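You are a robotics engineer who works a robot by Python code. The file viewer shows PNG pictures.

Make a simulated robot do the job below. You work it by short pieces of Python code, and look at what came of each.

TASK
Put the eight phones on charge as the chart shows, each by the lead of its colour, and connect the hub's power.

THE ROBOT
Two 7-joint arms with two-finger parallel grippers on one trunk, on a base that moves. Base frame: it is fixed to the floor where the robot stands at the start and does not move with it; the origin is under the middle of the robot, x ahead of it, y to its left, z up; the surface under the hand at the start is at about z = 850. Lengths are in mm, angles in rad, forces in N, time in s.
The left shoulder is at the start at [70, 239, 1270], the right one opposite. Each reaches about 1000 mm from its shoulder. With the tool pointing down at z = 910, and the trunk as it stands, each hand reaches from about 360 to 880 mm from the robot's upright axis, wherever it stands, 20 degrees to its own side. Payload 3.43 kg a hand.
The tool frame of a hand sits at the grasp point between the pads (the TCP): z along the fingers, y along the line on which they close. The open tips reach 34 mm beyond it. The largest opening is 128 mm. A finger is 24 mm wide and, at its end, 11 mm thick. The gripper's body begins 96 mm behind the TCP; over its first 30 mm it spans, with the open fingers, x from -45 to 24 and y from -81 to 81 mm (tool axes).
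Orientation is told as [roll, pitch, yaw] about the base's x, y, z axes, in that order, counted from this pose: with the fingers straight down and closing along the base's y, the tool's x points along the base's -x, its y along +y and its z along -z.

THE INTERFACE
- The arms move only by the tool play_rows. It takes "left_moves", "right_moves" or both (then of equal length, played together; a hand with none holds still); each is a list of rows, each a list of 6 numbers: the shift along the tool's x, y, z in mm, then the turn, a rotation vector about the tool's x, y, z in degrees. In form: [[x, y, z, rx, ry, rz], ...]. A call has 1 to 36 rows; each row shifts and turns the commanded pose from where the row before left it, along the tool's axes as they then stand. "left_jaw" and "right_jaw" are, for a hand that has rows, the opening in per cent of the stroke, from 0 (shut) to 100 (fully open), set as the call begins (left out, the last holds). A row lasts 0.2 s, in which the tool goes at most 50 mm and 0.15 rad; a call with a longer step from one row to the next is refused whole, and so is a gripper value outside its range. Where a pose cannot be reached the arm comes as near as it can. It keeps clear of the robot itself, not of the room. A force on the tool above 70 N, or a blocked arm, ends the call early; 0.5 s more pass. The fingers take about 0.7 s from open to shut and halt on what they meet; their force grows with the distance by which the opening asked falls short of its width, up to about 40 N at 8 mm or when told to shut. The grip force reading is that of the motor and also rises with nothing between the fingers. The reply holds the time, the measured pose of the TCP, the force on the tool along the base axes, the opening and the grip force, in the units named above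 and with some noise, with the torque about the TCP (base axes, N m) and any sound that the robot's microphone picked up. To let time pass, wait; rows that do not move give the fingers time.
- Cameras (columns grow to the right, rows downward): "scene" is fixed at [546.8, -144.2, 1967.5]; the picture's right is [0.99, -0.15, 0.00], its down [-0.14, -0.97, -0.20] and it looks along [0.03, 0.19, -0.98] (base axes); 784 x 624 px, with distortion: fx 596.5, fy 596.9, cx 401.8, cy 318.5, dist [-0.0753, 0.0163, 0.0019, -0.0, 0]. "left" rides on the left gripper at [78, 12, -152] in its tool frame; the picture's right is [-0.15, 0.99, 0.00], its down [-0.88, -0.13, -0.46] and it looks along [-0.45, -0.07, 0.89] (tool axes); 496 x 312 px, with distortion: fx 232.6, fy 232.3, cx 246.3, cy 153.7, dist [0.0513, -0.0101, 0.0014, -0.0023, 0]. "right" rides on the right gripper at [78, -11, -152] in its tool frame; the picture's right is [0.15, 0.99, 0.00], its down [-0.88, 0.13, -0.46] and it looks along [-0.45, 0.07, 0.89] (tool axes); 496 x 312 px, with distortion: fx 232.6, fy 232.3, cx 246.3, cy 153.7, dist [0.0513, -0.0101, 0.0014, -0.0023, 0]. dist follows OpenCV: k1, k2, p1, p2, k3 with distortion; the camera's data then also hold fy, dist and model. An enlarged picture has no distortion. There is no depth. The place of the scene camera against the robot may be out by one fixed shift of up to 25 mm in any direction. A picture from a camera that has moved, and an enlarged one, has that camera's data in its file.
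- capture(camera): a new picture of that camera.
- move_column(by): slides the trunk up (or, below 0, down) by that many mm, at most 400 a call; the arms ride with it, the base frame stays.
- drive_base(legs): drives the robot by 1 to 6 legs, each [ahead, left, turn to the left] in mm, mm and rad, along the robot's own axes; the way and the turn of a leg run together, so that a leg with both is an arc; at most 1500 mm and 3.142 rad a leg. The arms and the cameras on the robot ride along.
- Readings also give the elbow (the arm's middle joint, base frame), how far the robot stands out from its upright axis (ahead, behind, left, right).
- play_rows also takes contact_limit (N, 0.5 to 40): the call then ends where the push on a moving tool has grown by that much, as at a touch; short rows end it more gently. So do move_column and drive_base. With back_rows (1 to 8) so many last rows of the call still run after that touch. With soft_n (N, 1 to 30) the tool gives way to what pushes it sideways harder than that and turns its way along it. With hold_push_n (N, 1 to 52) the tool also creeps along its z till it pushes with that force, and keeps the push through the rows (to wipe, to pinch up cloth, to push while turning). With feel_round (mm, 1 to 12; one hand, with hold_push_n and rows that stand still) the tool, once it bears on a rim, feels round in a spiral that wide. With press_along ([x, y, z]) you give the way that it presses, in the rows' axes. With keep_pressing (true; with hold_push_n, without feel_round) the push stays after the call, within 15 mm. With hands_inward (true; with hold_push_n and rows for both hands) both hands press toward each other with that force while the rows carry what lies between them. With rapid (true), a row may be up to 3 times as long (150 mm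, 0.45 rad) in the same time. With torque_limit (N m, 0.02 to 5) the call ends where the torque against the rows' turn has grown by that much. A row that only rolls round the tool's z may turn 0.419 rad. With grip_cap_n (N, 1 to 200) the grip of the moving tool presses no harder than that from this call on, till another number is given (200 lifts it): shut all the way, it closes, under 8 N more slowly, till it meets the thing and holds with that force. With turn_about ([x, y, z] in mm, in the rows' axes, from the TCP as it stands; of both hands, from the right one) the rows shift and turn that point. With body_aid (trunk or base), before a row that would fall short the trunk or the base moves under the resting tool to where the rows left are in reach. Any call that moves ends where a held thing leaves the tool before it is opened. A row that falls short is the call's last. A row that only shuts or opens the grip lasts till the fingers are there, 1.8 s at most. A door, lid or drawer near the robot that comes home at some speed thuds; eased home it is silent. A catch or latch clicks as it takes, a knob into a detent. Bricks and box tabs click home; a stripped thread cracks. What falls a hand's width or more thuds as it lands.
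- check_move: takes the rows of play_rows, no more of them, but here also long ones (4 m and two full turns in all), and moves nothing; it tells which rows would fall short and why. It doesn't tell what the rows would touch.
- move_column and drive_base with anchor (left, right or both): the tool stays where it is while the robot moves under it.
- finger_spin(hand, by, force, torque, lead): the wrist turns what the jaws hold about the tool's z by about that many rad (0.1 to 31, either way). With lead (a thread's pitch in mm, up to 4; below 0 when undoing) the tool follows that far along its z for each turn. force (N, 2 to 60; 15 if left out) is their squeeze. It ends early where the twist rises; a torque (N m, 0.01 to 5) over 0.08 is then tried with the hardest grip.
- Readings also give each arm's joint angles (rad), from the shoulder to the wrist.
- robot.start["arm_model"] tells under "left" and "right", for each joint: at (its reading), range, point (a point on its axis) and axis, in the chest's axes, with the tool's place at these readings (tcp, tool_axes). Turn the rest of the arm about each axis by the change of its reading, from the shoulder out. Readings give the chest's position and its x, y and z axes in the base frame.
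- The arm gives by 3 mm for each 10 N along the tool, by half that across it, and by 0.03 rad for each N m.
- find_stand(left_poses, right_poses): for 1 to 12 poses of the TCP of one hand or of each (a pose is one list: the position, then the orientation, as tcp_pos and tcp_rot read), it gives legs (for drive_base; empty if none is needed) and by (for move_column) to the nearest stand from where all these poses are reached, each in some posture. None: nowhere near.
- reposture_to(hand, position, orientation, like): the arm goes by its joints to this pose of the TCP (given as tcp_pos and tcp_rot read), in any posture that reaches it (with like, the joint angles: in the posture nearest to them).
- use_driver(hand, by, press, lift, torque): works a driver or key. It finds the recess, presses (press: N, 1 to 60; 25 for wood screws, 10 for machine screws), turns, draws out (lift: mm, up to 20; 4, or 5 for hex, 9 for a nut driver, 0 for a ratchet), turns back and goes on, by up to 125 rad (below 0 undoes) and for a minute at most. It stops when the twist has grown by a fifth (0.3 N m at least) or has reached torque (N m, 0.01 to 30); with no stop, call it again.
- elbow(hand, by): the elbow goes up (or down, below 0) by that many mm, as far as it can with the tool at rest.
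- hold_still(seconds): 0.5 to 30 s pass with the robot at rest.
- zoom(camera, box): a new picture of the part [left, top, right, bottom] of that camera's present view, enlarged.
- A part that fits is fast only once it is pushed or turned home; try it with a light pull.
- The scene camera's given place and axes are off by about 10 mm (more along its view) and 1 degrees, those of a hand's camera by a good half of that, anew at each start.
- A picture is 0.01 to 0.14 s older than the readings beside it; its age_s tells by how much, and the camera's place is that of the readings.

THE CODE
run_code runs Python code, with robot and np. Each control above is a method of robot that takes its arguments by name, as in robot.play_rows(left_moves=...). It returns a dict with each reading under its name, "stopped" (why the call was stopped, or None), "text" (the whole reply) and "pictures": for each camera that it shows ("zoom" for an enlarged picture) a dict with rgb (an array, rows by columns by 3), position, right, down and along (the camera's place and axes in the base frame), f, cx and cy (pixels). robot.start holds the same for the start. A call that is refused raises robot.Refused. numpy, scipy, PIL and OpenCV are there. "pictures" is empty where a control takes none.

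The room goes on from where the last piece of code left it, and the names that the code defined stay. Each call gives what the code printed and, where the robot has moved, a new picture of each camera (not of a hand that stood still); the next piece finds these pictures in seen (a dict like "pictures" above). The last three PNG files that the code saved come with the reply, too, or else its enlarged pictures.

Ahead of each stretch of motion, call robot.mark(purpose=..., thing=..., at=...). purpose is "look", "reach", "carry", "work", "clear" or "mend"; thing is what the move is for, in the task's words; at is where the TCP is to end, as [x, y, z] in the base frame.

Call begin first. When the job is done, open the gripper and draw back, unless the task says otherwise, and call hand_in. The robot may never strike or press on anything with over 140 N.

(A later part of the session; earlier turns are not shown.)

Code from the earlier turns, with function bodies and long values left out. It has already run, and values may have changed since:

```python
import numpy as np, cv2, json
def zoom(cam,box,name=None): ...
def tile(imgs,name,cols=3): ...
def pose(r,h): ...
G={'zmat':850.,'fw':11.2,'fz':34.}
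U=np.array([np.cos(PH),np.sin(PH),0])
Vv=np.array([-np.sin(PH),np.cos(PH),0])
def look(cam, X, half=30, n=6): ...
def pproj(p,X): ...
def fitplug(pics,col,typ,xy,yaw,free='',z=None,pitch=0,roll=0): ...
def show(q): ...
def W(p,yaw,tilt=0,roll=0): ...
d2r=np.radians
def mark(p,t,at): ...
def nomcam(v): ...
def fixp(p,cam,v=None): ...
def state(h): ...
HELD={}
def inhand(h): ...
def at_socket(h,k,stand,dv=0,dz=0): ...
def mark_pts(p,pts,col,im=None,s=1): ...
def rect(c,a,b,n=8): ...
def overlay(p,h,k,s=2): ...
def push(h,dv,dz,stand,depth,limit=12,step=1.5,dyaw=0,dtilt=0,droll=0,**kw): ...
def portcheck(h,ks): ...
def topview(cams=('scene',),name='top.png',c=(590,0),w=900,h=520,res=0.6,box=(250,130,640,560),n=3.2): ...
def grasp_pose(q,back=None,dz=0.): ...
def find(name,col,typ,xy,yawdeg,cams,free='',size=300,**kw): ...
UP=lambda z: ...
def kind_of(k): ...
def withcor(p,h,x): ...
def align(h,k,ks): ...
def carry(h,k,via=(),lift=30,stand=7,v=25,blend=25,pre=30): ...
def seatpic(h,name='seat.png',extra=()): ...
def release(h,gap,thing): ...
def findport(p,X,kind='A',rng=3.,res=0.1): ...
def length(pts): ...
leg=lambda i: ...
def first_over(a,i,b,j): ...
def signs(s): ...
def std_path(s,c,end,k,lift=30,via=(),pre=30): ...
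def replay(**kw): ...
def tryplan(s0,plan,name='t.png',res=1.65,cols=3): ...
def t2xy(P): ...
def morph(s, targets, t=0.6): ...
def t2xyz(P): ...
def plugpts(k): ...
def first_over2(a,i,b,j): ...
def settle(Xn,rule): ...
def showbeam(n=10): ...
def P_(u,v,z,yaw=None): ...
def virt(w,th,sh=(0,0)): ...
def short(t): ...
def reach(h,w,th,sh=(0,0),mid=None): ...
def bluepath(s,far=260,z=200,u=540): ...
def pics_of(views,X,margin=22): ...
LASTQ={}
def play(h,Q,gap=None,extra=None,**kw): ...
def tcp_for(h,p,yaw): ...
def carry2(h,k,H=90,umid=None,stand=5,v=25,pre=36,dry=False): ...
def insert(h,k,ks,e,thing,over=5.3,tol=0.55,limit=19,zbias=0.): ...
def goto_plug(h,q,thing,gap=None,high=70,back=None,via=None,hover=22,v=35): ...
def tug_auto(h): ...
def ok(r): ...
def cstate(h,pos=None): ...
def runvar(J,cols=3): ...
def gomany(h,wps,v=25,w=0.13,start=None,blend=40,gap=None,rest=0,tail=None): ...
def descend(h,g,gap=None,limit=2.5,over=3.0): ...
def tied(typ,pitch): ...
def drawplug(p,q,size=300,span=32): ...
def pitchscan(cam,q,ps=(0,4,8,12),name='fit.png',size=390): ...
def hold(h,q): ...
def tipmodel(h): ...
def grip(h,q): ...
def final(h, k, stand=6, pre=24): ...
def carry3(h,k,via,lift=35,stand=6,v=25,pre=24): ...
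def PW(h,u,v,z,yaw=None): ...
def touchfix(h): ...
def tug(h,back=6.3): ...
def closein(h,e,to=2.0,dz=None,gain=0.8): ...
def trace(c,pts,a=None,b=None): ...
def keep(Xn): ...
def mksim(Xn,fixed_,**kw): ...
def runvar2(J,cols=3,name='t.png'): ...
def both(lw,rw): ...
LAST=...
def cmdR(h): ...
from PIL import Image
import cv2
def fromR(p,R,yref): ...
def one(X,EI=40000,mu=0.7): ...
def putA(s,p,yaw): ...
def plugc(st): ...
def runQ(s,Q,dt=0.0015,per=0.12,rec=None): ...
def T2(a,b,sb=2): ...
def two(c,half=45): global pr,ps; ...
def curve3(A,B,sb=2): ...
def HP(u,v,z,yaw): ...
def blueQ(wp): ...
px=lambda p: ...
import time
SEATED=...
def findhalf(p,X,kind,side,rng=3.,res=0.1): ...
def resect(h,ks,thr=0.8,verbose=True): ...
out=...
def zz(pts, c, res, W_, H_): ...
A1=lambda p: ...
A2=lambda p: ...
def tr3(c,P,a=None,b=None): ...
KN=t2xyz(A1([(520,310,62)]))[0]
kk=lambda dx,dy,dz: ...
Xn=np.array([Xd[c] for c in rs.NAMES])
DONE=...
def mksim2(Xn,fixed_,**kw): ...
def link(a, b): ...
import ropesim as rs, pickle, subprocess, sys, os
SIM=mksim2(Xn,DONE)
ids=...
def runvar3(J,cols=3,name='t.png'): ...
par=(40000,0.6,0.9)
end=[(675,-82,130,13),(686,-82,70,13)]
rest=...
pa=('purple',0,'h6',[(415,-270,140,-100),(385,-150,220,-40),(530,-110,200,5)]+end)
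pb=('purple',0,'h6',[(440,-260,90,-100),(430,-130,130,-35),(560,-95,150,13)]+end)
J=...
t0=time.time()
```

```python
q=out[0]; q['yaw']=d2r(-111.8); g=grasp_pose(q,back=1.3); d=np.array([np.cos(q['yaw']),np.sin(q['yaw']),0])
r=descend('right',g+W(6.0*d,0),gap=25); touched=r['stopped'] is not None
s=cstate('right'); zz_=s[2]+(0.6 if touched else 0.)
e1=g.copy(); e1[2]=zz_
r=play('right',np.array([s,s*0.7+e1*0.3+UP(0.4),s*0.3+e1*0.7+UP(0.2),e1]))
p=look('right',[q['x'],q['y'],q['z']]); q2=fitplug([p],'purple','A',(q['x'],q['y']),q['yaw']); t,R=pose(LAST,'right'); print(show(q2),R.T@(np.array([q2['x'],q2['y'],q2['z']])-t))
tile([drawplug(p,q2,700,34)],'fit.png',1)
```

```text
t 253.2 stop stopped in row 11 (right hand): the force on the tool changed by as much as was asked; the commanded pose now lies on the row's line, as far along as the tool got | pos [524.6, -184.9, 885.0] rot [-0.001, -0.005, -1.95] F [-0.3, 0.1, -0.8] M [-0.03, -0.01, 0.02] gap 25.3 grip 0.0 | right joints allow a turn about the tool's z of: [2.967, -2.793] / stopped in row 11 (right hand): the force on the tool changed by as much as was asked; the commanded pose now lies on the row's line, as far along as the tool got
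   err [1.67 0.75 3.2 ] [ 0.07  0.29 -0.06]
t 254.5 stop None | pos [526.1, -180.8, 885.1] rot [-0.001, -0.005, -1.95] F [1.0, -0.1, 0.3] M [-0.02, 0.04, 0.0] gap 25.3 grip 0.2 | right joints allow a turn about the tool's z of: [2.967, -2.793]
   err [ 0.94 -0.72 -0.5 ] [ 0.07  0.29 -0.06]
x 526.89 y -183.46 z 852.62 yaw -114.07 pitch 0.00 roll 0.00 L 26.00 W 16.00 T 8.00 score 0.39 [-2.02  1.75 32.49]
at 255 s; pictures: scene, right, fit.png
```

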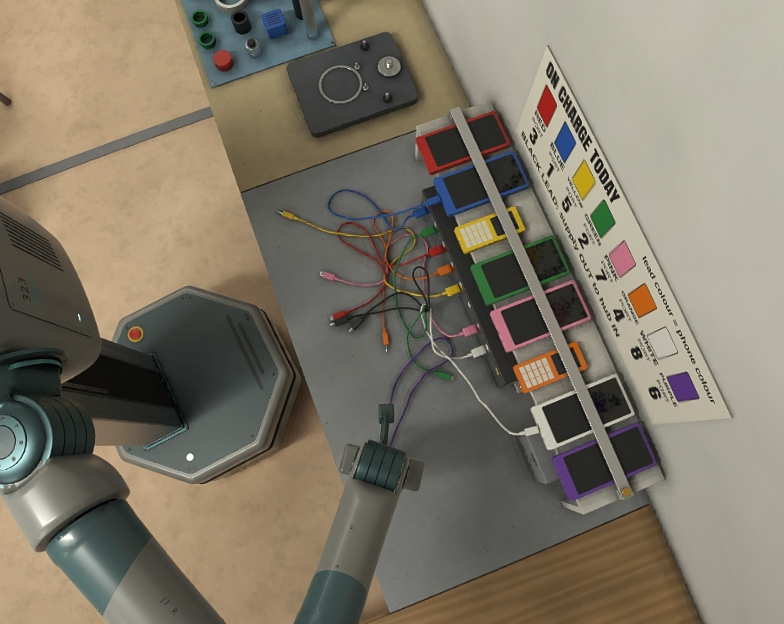

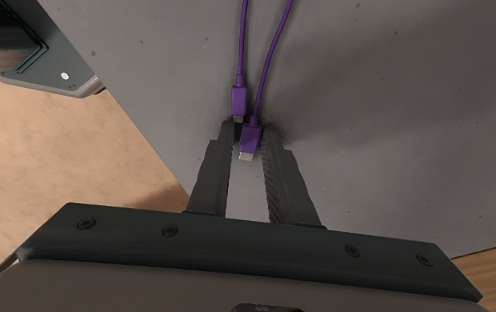

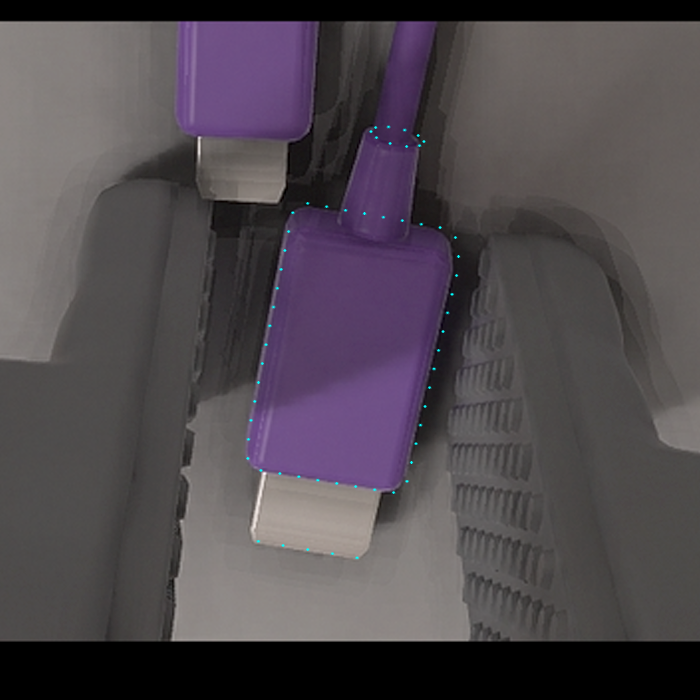

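```python
grip('right',q2); print(HELD['right']['c'],HELD['right']['z0'])
```

```text
before grip x 526.89 y -183.47 z 852.62 yaw -114.05 pitch 0.00 roll 0.00 L 26.00 W 16.00 T 8.00 score 0.40 in tool [-2.03  1.75 32.49]
t 255.1 stop None | pos [525.3, -179.7, 884.2] rot [-0.003, -0.007, -1.95] F [0.5, -0.2, 1.0] M [0.01, -0.03, 0.0] gap 14.7 grip 40.1 | right joints allow a turn about the tool's z of: [2.967, -2.793] / right_mean force: [-0.08, -0.14, 0.2]
[-2.03 -0.1  32.49] 885.1
at 255 s; pictures: scene, right, fit.png
```

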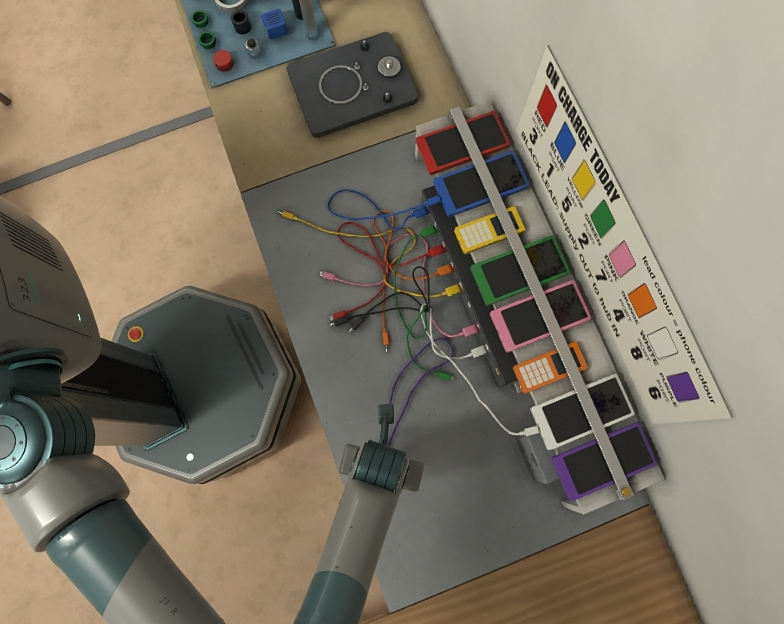

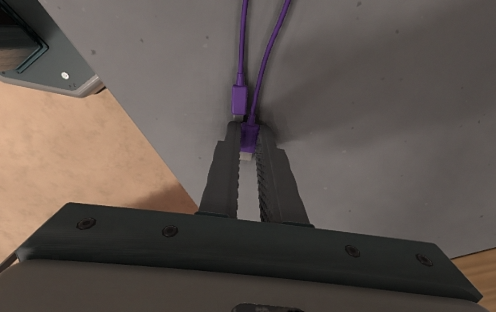

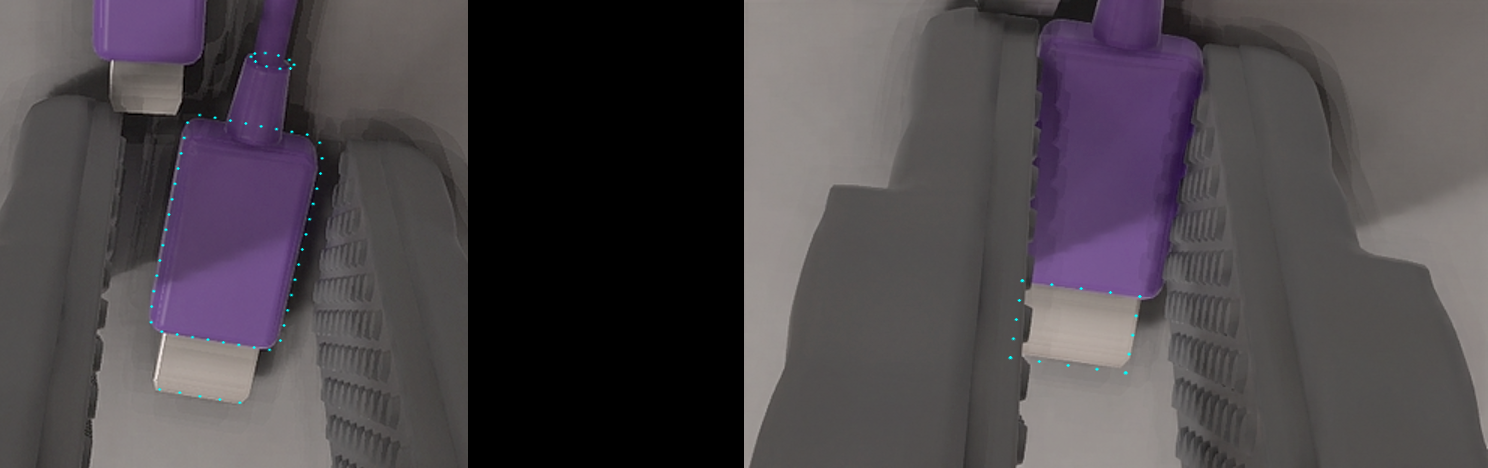

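```python
def carry4(h,k,via,lift=35,stand=6,v=25,top=85,near=11):
    s=cstate(h); wps=[s+UP(lift)]+list(via)+[at_socket(h,k,near+5,dz=top),at_socket(h,k,near+1,dz=22)]
    tail=np.array([at_socket(h,k,near+0.7,dz=13),at_socket(h,k,near,dz=6),at_socket(h,k,near-1.5,dz=1.5),at_socket(h,k,stand+1.5),at_socket(h,k,stand)])
    return gomany(h,wps,v=v,start=LASTQ[h],blend=[25]+[60]*len(via)+[35],tail=tail)
h='right'
mark('carry','purple lead, hub plug',at_socket(h,'h6',6))
r=carry4(h,'h6',[PW(h,415,-270,140,-100),PW(h,385,-150,220,-40),PW(h,530,-110,200,5)],top=95)
ks=['h6','h4','h5','h7','h8','IN']
if r is not None:
    e=align(h,'h6',ks); topview()
```

```text
t 263.6 stop None | pos [690.5, 75.9, 921.4] rot [-0.002, -0.01, 0.223] F [0.0, -0.7, 0.3] M [-0.03, 0.02, -0.03] gap 14.7 grip 39.6 | right joints allow a turn about the tool's z of: [5.236, -0.698]
   err [-0.73 -0.28 -1.67] [-0.27  0.29 -0.11]
  port h6 [ 0.    0.35 -0.2 ] 0.90
  plug h4 [0.15 0.03 0.  ] yaw 0.2 score 0.52
  plug h5 [-0.17  0.17  0.  ] yaw -0.2 score 0.30
  plug h7 [0.26 0.46 0.  ] yaw -0.5 score 0.42
  plug h8 [-0.47  0.32  0.  ] yaw -0.0 score 0.41
  port IN [ 0.   0.6 -0.2] 0.81
resect ['h6', 'h4', 'h5', 'h7', 'h8', 'IN'] shift [-0.23 -0.32  0.5 ] rot [-0.03 -0.02  0.01] res [-0.5  0.3  0.7 -0.8 -0.1  0.8 -0.2 -1.9  1.6  2.5 -0.5 -0.3]
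tip-socket [-6.83 -0.62 -1.04] raw [-6.61 -0.29 -1.55] lift 36.299999999999955 yaw,tilt,roll err [-0.27  0.29 -0.11]
at 264 s; pictures: scene, right, align.png, top.png
```

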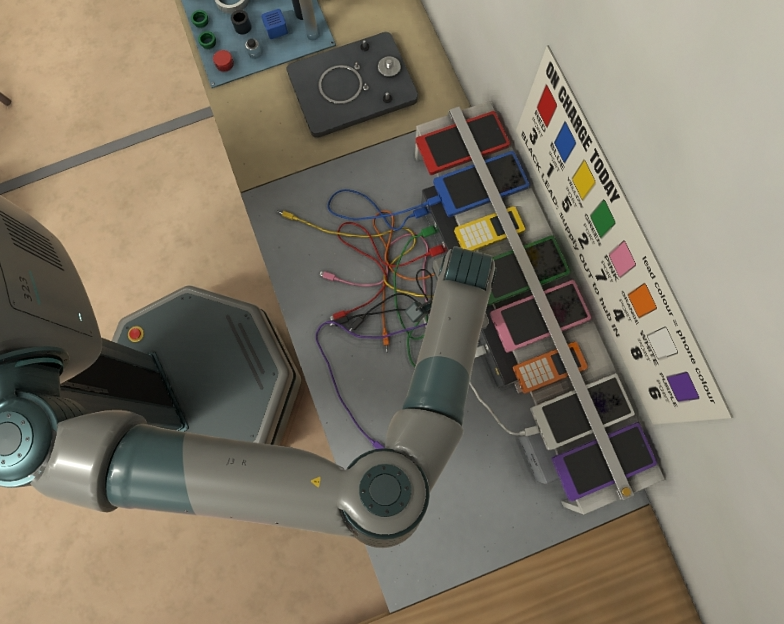

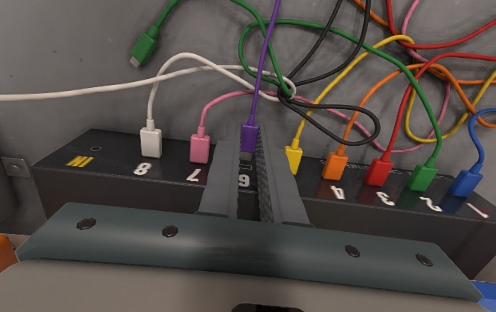

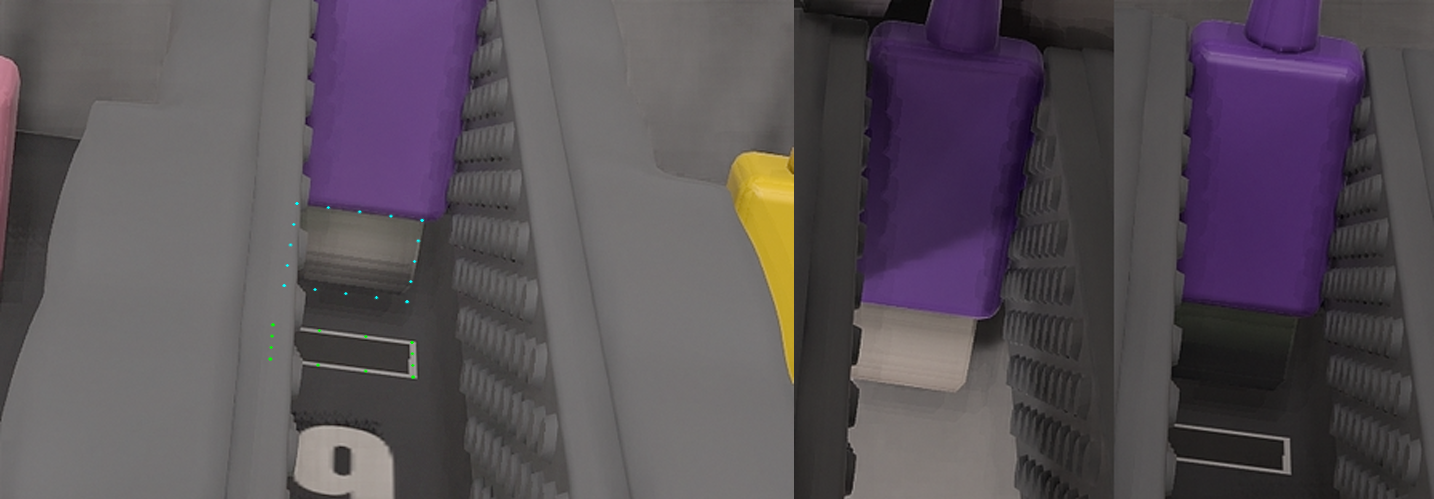

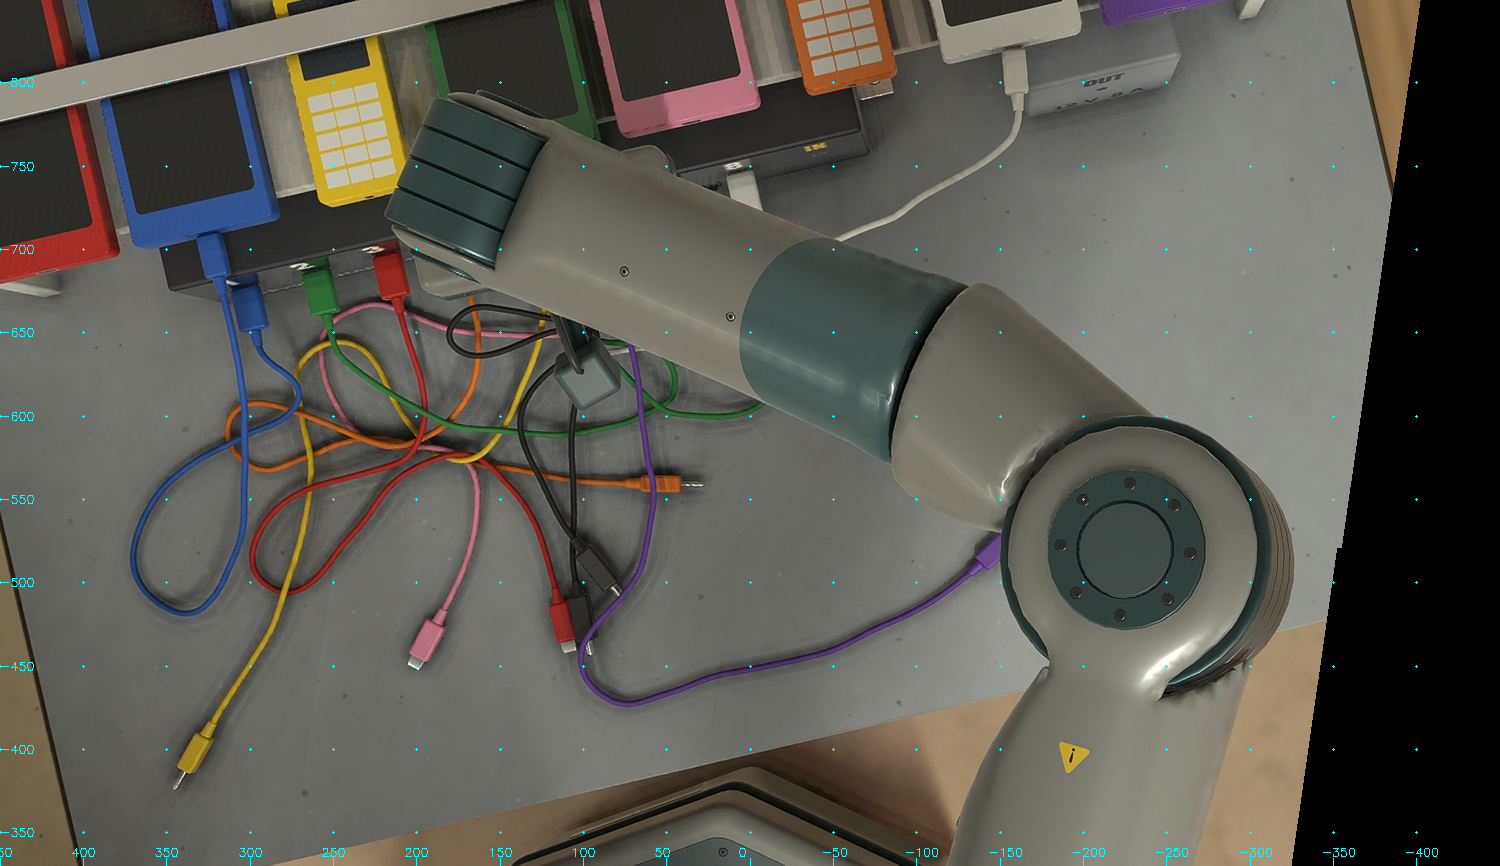

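```python
r=insert(h,'h6',ks,e,'purple lead into port 6',over=6)
if ok(r): tug_auto(h)
```

```text
t 264.6 stop None | pos [695.7, 76.9, 923.2] rot [-0.002, -0.01, 0.223] F [-0.3, -0.4, -0.5] M [0.0, 0.0, -0.01] gap 14.7 grip 39.5 | right joints allow a turn about the tool's z of: [5.236, -0.698]
   err [ 0.9  -0.51  0.97] [0. 0. 0.]
  port h6 [-0.   -0.75  0.9 ] 0.69
  plug h4 [ 0.73 -0.7   0.  ] yaw 0.1 score 0.52
  plug h5 [ 0.46 -0.68  0.  ] yaw -0.1 score 0.35
  plug h7 [ 0.83 -0.67  0.  ] yaw -0.6 score 0.41
  plug h8 [ 0.14 -0.95  0.  ] yaw -0.0 score 0.43
  port IN [ 0.  -0.3  1. ] 0.87
resect ['h4', 'h5', 'h7', 'h8', 'IN'] shift [-0.47  0.73 -0.2 ] rot [0.02 0.01 0.04] res [ 0.5 -0.6 -0.3  0.8 -0.7 -1.7  0.8  2.6 -0.  -0.3]
tip-socket [-1.79  0.27  0.05] raw [-1.32 -0.49  0.25] lift 38.10000000000002 yaw,tilt,roll err [-0.27  0.29 -0.11]
t 267.8 stop None | pos [708.0, 80.5, 921.5] rot [-0.001, 0.003, 0.224] F [-8.6, -1.2, -1.6] M [-0.07, 0.3, 0.01] gap 14.6 grip 40.2 | right joints allow a turn about the tool's z of: [5.236, -0.698] / heard: snap
   err [-4.12  0.07 -1.65] [ 0.06 -0.74  0.06]
   moved [12.8   0.73 -1.7 ] F [-8.65  0.77 -1.6 ]
t 269.1 stop None | pos [707.7, 80.4, 921.4] rot [0.002, -0.007, 0.226] F [3.0, 0.2, -5.1] M [0.02, 0.01, -0.01] gap 14.6 grip 39.8 | right joints allow a turn about the tool's z of: [5.236, -0.698] / right_mean force: [2.68, -0.02, -4.2]
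   err [ 5.34  1.21 -0.1 ] [0.11 0.57 0.17]
   moved [-0.31 -0.03 -0.1 ] pull [ 2.61 -0.62 -4.2 ]
at 269 s; pictures: scene, right, align.png, seat.png
```

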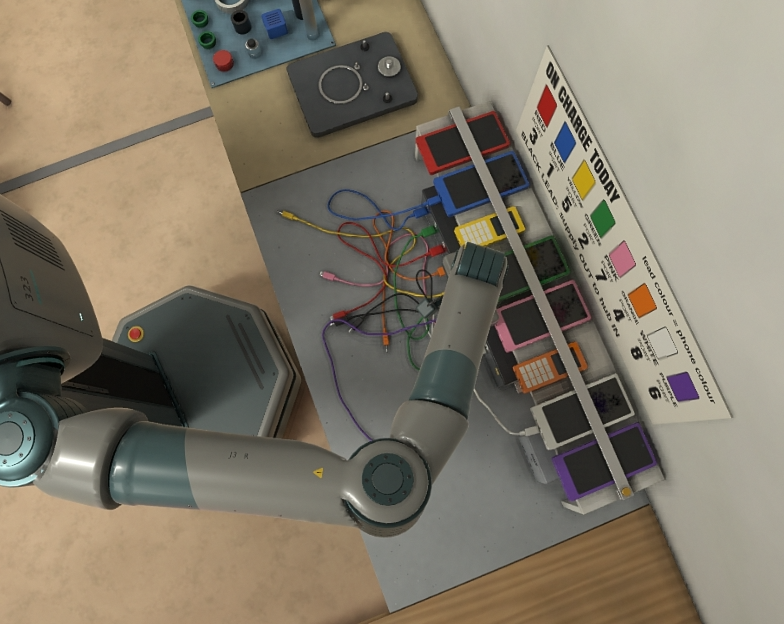

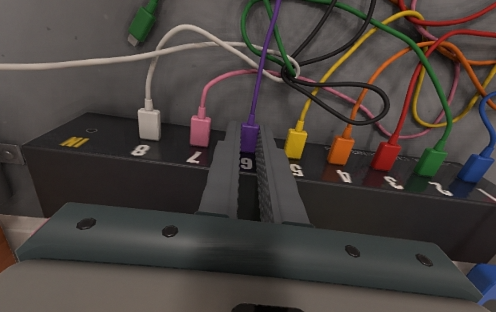

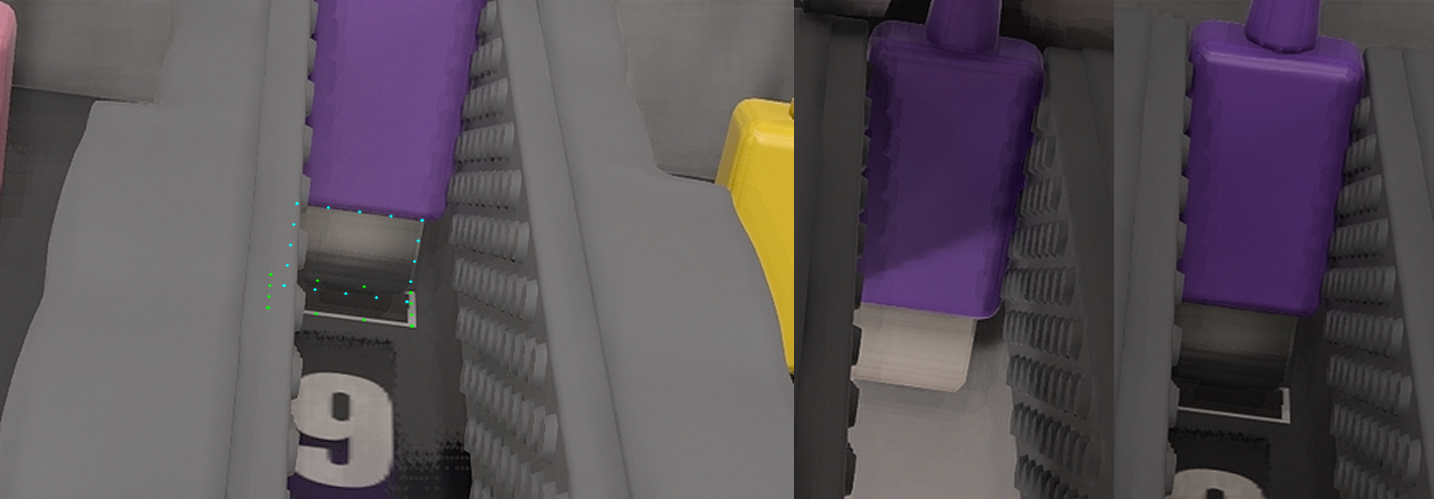

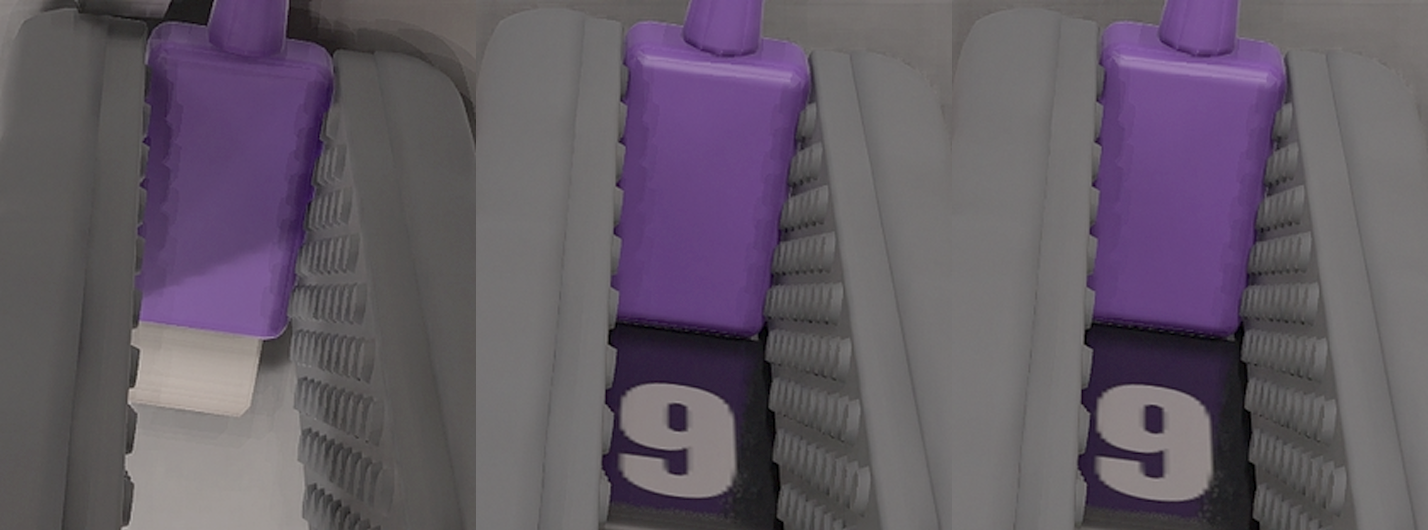

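```python
SEATED['h6']=('purple','A')
q=find('greenS','green','C',(660,-33),-25,['right'],size=500)
def colourpts(p,mask):
    ys,xs=np.nonzero(mask); return xs,ys
p=fixp(zoom('right',[0,0,250,157]),'right'); im=p['rgb'].copy()
for px_ in [(900,215),(860,232),(830,245),(800,262),(770,282),(750,296),(720,318),(755,260),(748,305),(735,330),(700,337)]:
    Pz=t2xyz([(px_[0],px_[1],z) for z in range(10,100,10)])+[0,0,G['zmat']]
    uv=pproj(p,Pz)
    for (a,b),z in zip(uv,range(10,100,10)):
        cv2.circle(im,(int(a),int(b)),1 if z!=50 else 2,(255,0,0) if z!=50 else (0,255,255),-1)
Image.fromarray(cv2.resize(im,None,fx=2.4,fy=2.4,interpolation=cv2.INTER_CUBIC)).save('z1.png')
```

```text
greenS x 661.32 y -32.94 z 852.02 yaw -18.60 pitch 0.00 roll 0.00 L 23.70 W 12.30 T 6.80 score 0.45
at 269 s; pictures: fit.png, z1.png
```

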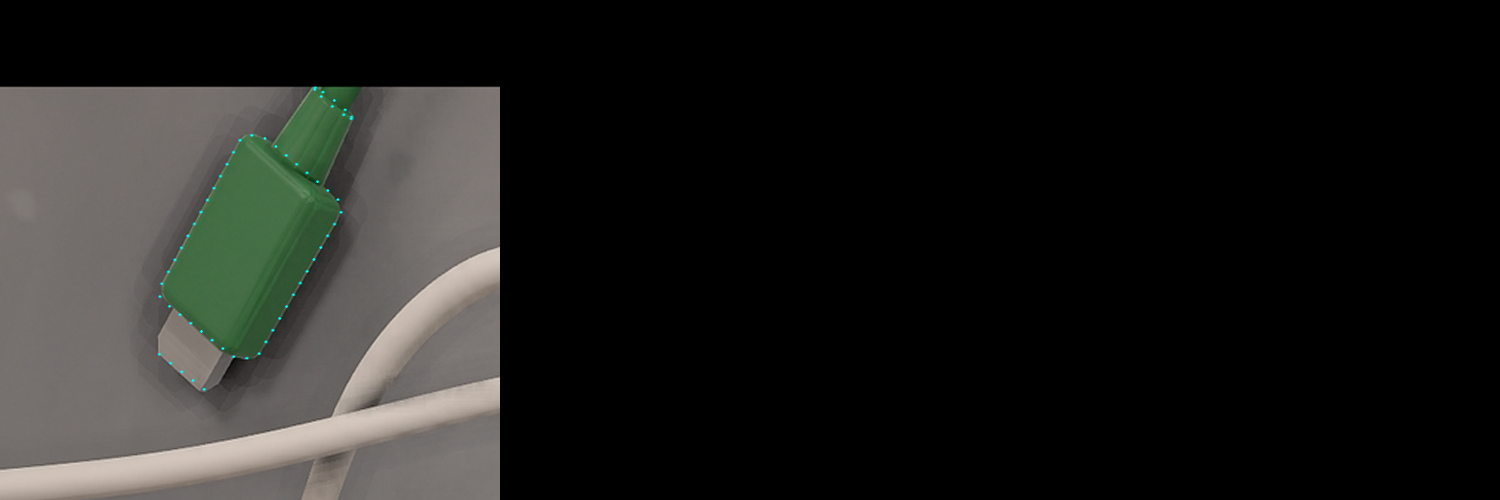

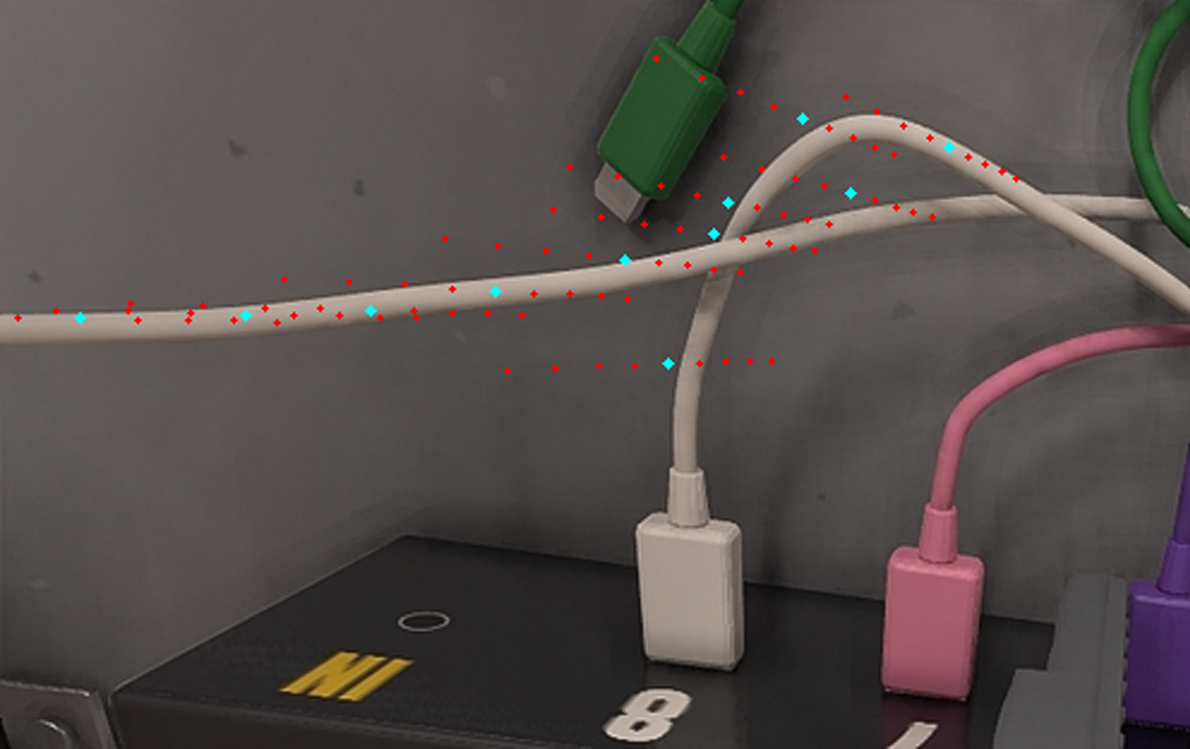

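```python
release(h,26,'purple lead')
g=grasp_pose(q); mark('reach','green lead, phone plug',g); s=state(h)
off=W(-19*U-9*Vv,0)
w2=s+UP(62)-W(22*U+30*Vv,0); w2[3]+=(g[3]-s[3])*0.3
r=gomany(h,[s+UP(30)-W(3*U,0),w2,g+off+UP(90),g+off+UP(22),g+UP(14)],v=20,w=0.12,blend=[12,30,30,10],gap=22)
if r is not None:
    q=find('greenS','green','C',(q['x'],q['y']),np.degrees(q['yaw']),['right'],size=400)
    out,ims=pitchscan('right',q,ps=(0,4,8),name='fit.png')
```

```text
t 271.0 stop None | pos [706.6, 78.8, 922.1] rot [0.0, -0.007, 0.226] F [0.0, 0.2, 0.4] M [0.01, 0.0, -0.01] gap 25.7 grip 0.1 | right joints allow a turn about the tool's z of: [5.236, -0.698]
t 274.4 stop None | pos [658.6, -31.7, 899.7] rot [-0.001, -0.001, -0.326] F [-0.9, 0.0, 0.2] M [0.02, 0.0, 0.0] gap 21.6 grip 0.1 | right joints allow a turn about the tool's z of: [4.712, -1.222]
   err [0.27 0.24 1.2 ] [-0.08  0.06 -0.06]
greenS x 662.07 y -33.81 z 852.02 yaw -19.00 pitch 0.00 roll 0.00 L 23.70 W 12.30 T 6.80 score 0.41
0 x 662.06 y -33.83 z 852.02 yaw -18.85 pitch 0.00 roll 0.00 L 23.70 W 12.30 T 6.80 score 0.40
4 x 661.87 y -33.79 z 852.76 yaw -18.74 pitch 4.00 roll 0.00 L 23.70 W 12.30 T 6.80 score 0.39
8 x 661.73 y -33.76 z 853.47 yaw -18.49 pitch 8.00 roll 0.00 L 23.70 W 12.30 T 6.80 score 0.38
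at 274 s; pictures: scene, right, fit.png
```

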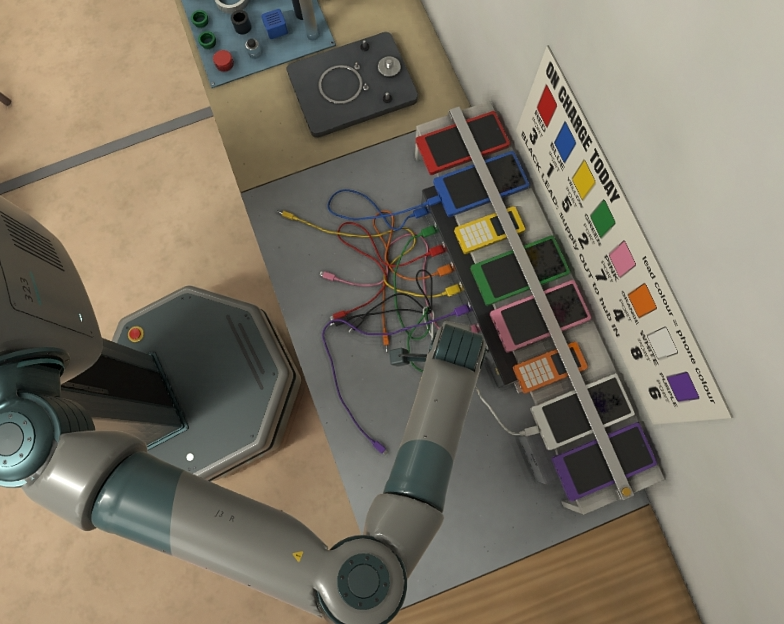

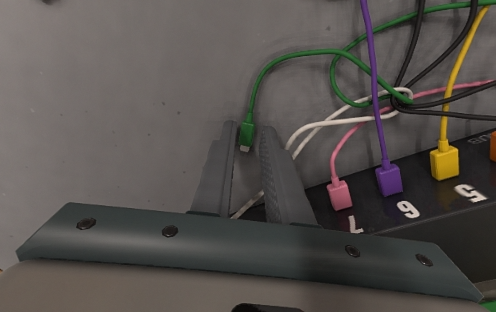

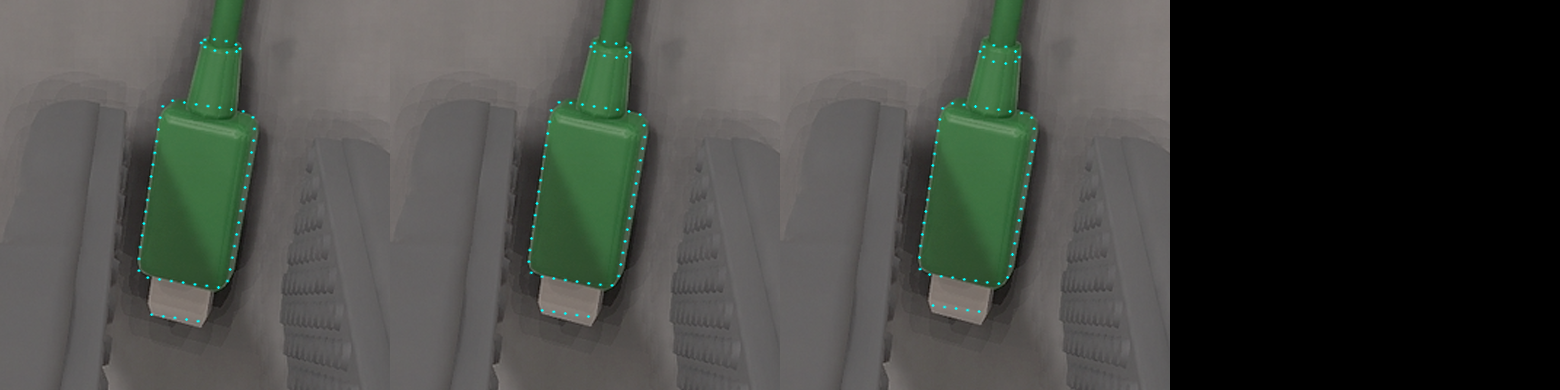

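```python
p=look(h,[q['x'],q['y'],q['z']],half=20); ims=[]; fits={}
for ro in (-25,-15,0,15,25):
    z=G['zmat']+0.5*(12.3*abs(np.sin(d2r(ro)))+6.8*np.cos(d2r(ro)))-0.3*(ro!=0)
    f=fitplug([p],'green','C',(q['x'],q['y']),q['yaw'],z=z,roll=d2r(ro)); fits[ro]=f; print(ro,show(f)); ims.append(drawplug(p,f,480,22))
tile(ims,'fit.png',3)
```

```text
-25 x 661.88 y -33.28 z 854.00 yaw -17.94 pitch 0.00 roll -25.00 L 23.70 W 12.30 T 6.80 score 0.27
-15 x 662.13 y -33.39 z 853.20 yaw -17.97 pitch 0.00 roll -15.00 L 23.70 W 12.30 T 6.80 score 0.28
0 x 662.09 y -33.82 z 852.02 yaw -19.08 pitch 0.00 roll 0.00 L 23.70 W 12.30 T 6.80 score 0.41
15 x 661.74 y -33.34 z 853.20 yaw -17.90 pitch 0.00 roll 15.00 L 23.70 W 12.30 T 6.80 score 0.36
25 x 661.48 y -33.15 z 854.00 yaw -17.92 pitch 0.00 roll 25.00 L 23.70 W 12.30 T 6.80 score 0.33
at 274 s; pictures: fit.png
```

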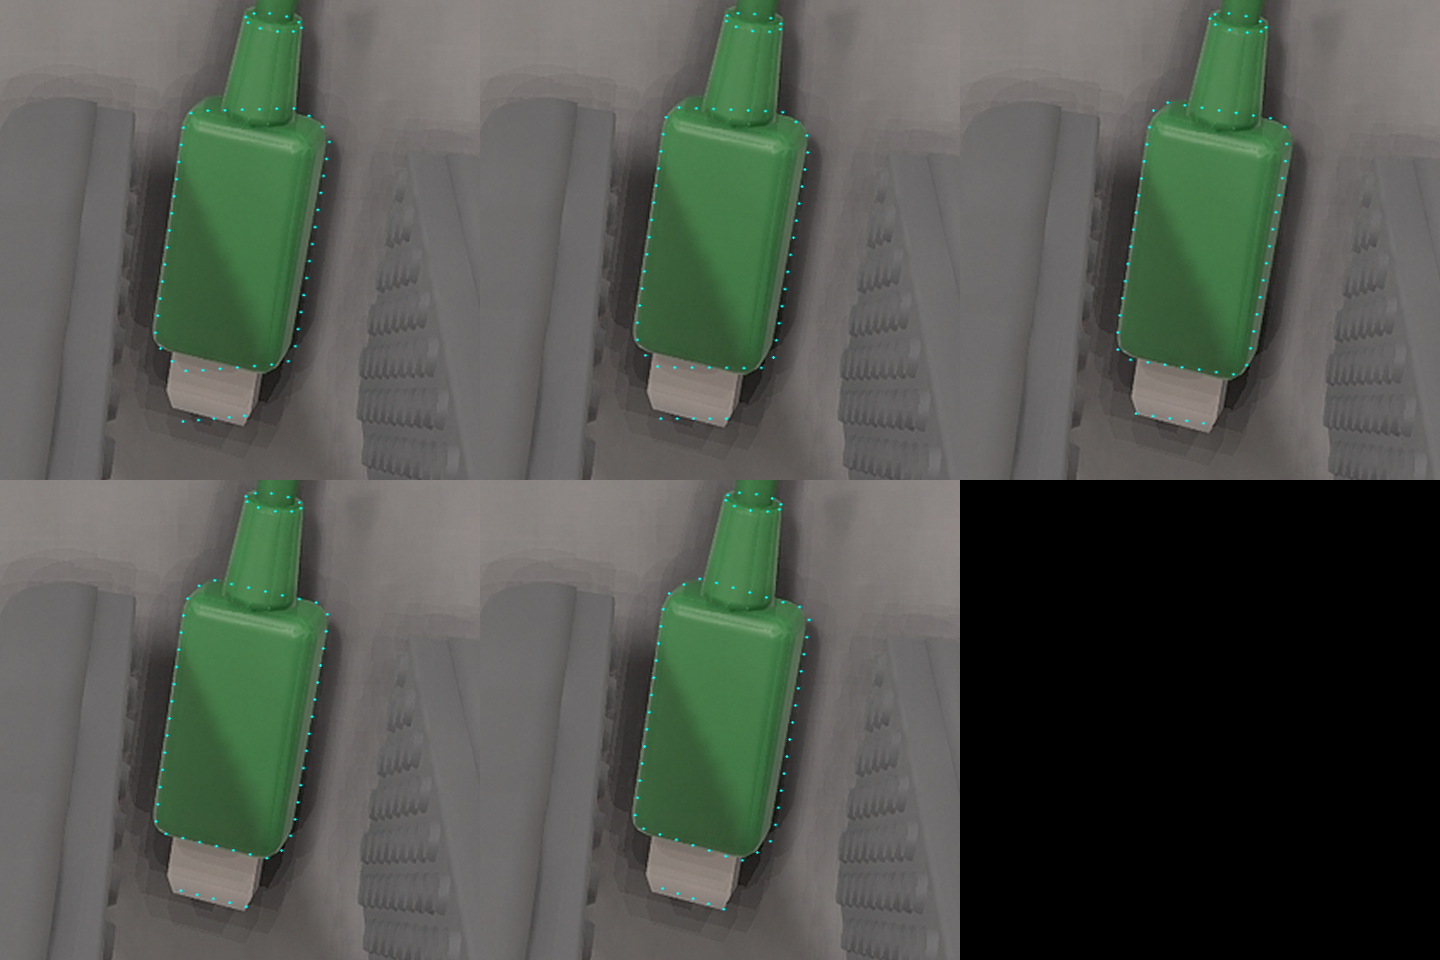

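```python
q=dict(fits[15]); q['roll']=0.; q['z']=G['zmat']+3.4
g=grasp_pose(q); lat=np.array([-np.sin(q['yaw']),np.cos(q['yaw']),0]); g[:3]+=2.3*lat
r=descend(h,g); touched=r['stopped'] is not None
p=look(h,[q['x'],q['y'],q['z']]); q2=fitplug([p],'green','C',(q['x'],q['y']),q['yaw'],z=fits[15]['z'],roll=d2r(13)); t,R=pose(LAST,h); print(show(q2),R.T@(np.array([q2['x'],q2['y'],q2['z']])-t))
q2['z']=G['zmat']+3.4; hold(h,q2)
if touched: touchfix(h)
play(h,[[0]*6],gap=0,grip_cap_n=200); HELD[h]['ref']=inhand(h)
im=cv2.resize(HELD[h]['ref']['rgb'],None,fx=1.5,fy=1.5); im=np.clip(255*(im/255.)**0.75,0,255).astype(np.uint8); mark_pts(HELD[h]['ref'],tipmodel(h)[1],(0,255,255),im,1.5)
tile([drawplug(p,q2,468,28),im],'fit.png',2)
```

```text
t 276.7 stop stopped in row 9 (right hand): the force on the tool changed by as much as was asked; the commanded pose now lies on the row's line, as far along as the tool got | pos [659.1, -29.9, 885.3] rot [-0.001, -0.003, -0.319] F [-0.2, -0.4, -0.6] M [0.0, 0.0, -0.03] gap 21.6 grip 0.0 | right joints allow a turn about the tool's z of: [4.712, -1.222] / stopped in row 9 (right hand): the force on the tool changed by as much as was asked; the commanded pose now lies on the row's line, as far along as the tool got
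   err [-0.35  0.28  3.5 ] [-0.38  0.17 -0.06]
x 660.95 y -33.99 z 853.20 yaw -19.15 pitch 0.00 roll 13.00 L 23.70 W 12.30 T 6.80 score 0.37 [-2.94 -3.27 32.11]
touch fix -0.8999999999999773
t 277.3 stop None | pos [659.5, -29.5, 885.2] rot [-0.003, -0.001, -0.319] F [0.0, -1.1, 1.9] M [-0.03, 0.03, 0.0] gap 11.4 grip 40.4 | right joints allow a turn about the tool's z of: [4.712, -1.222] / right_mean force: [-0.23, -1.02, 1.27]
at 277 s; pictures: scene, right, fit.png
```

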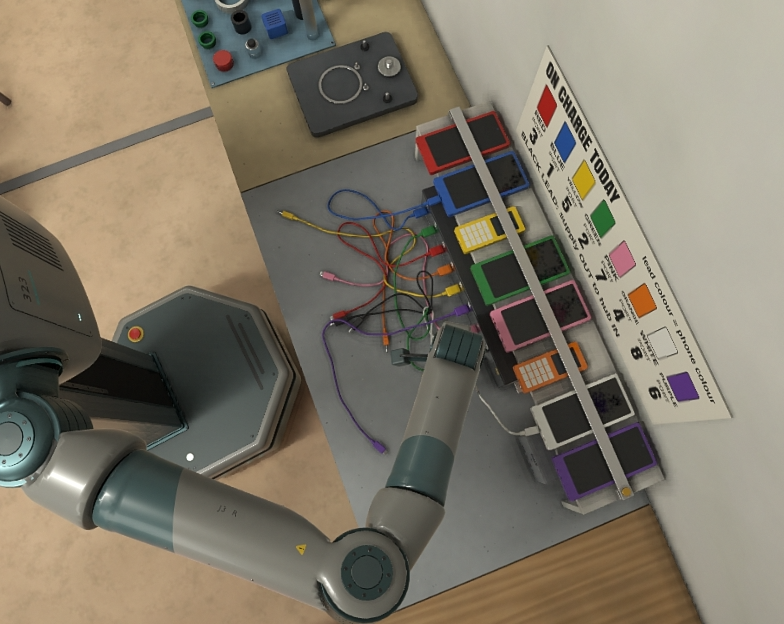

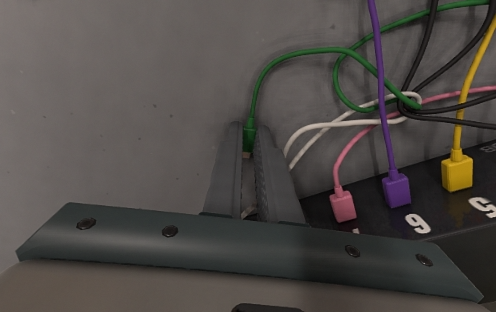

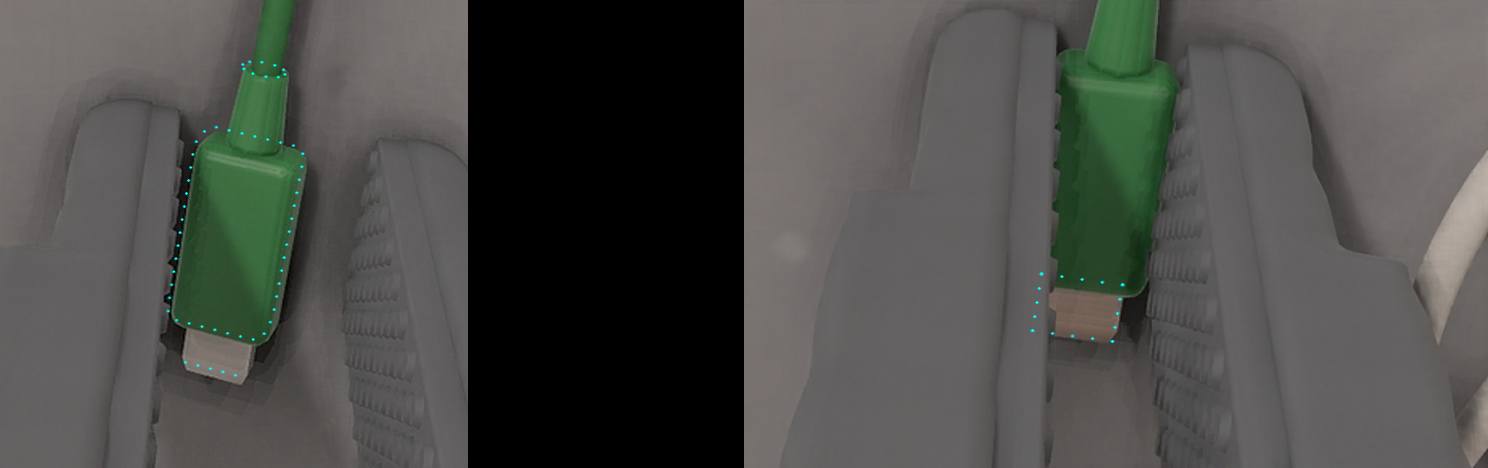

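```python
mark('carry','green lead, phone plug',at_socket(h,'green',6))
s=cstate(h); k='green'
wps=[s+UP(8)-W(5*U,0),s+UP(24)-W(24*U+5*Vv,0),PW(h,615,-170,95,-8),PW(h,645,-100,140,10),at_socket(h,k,40),at_socket(h,k,24)]
r=gomany(h,wps,v=18,start=LASTQ[h],blend=[6,15,40,40,18],tail=final(h,k,6,24))
ks=['green','yellow','pink','orange']
if r is not None: e=align(h,k,ks)
```

```text
t 281.7 stop None | pos [707.6, 93.6, 1010.0] rot [-0.002, -0.005, 0.225] F [0.8, 0.3, 0.3] M [-0.01, -0.01, -0.01] gap 11.3 grip 39.6 | right joints allow a turn about the tool's z of: [5.236, -0.698]
   err [ 1.87 -0.27 -2.23] [-0.16  0.11 -0.11]
  port green [-0.   -1.5   2.45] 0.69
  port yellow [-0.  -2.7  2.6] 0.97
  port pink [-0.   -0.2   2.25] 0.96
  port orange [-0.   0.9  2.1] 0.90
resect ['yellow', 'pink', 'orange'] shift [-1.51  1.19  0.21] rot [-0.03 -0.    0.04] res [ 0.2 -0.1  0.1  0.1 -0.1  0. ]
tip-socket [-5.69  0.38 -1.98] raw [-4.18 -0.8  -2.19] lift 124.70000000000005 yaw,tilt,roll err [-0.16  0.11 -0.11]
at 282 s; pictures: scene, right, align.png
```

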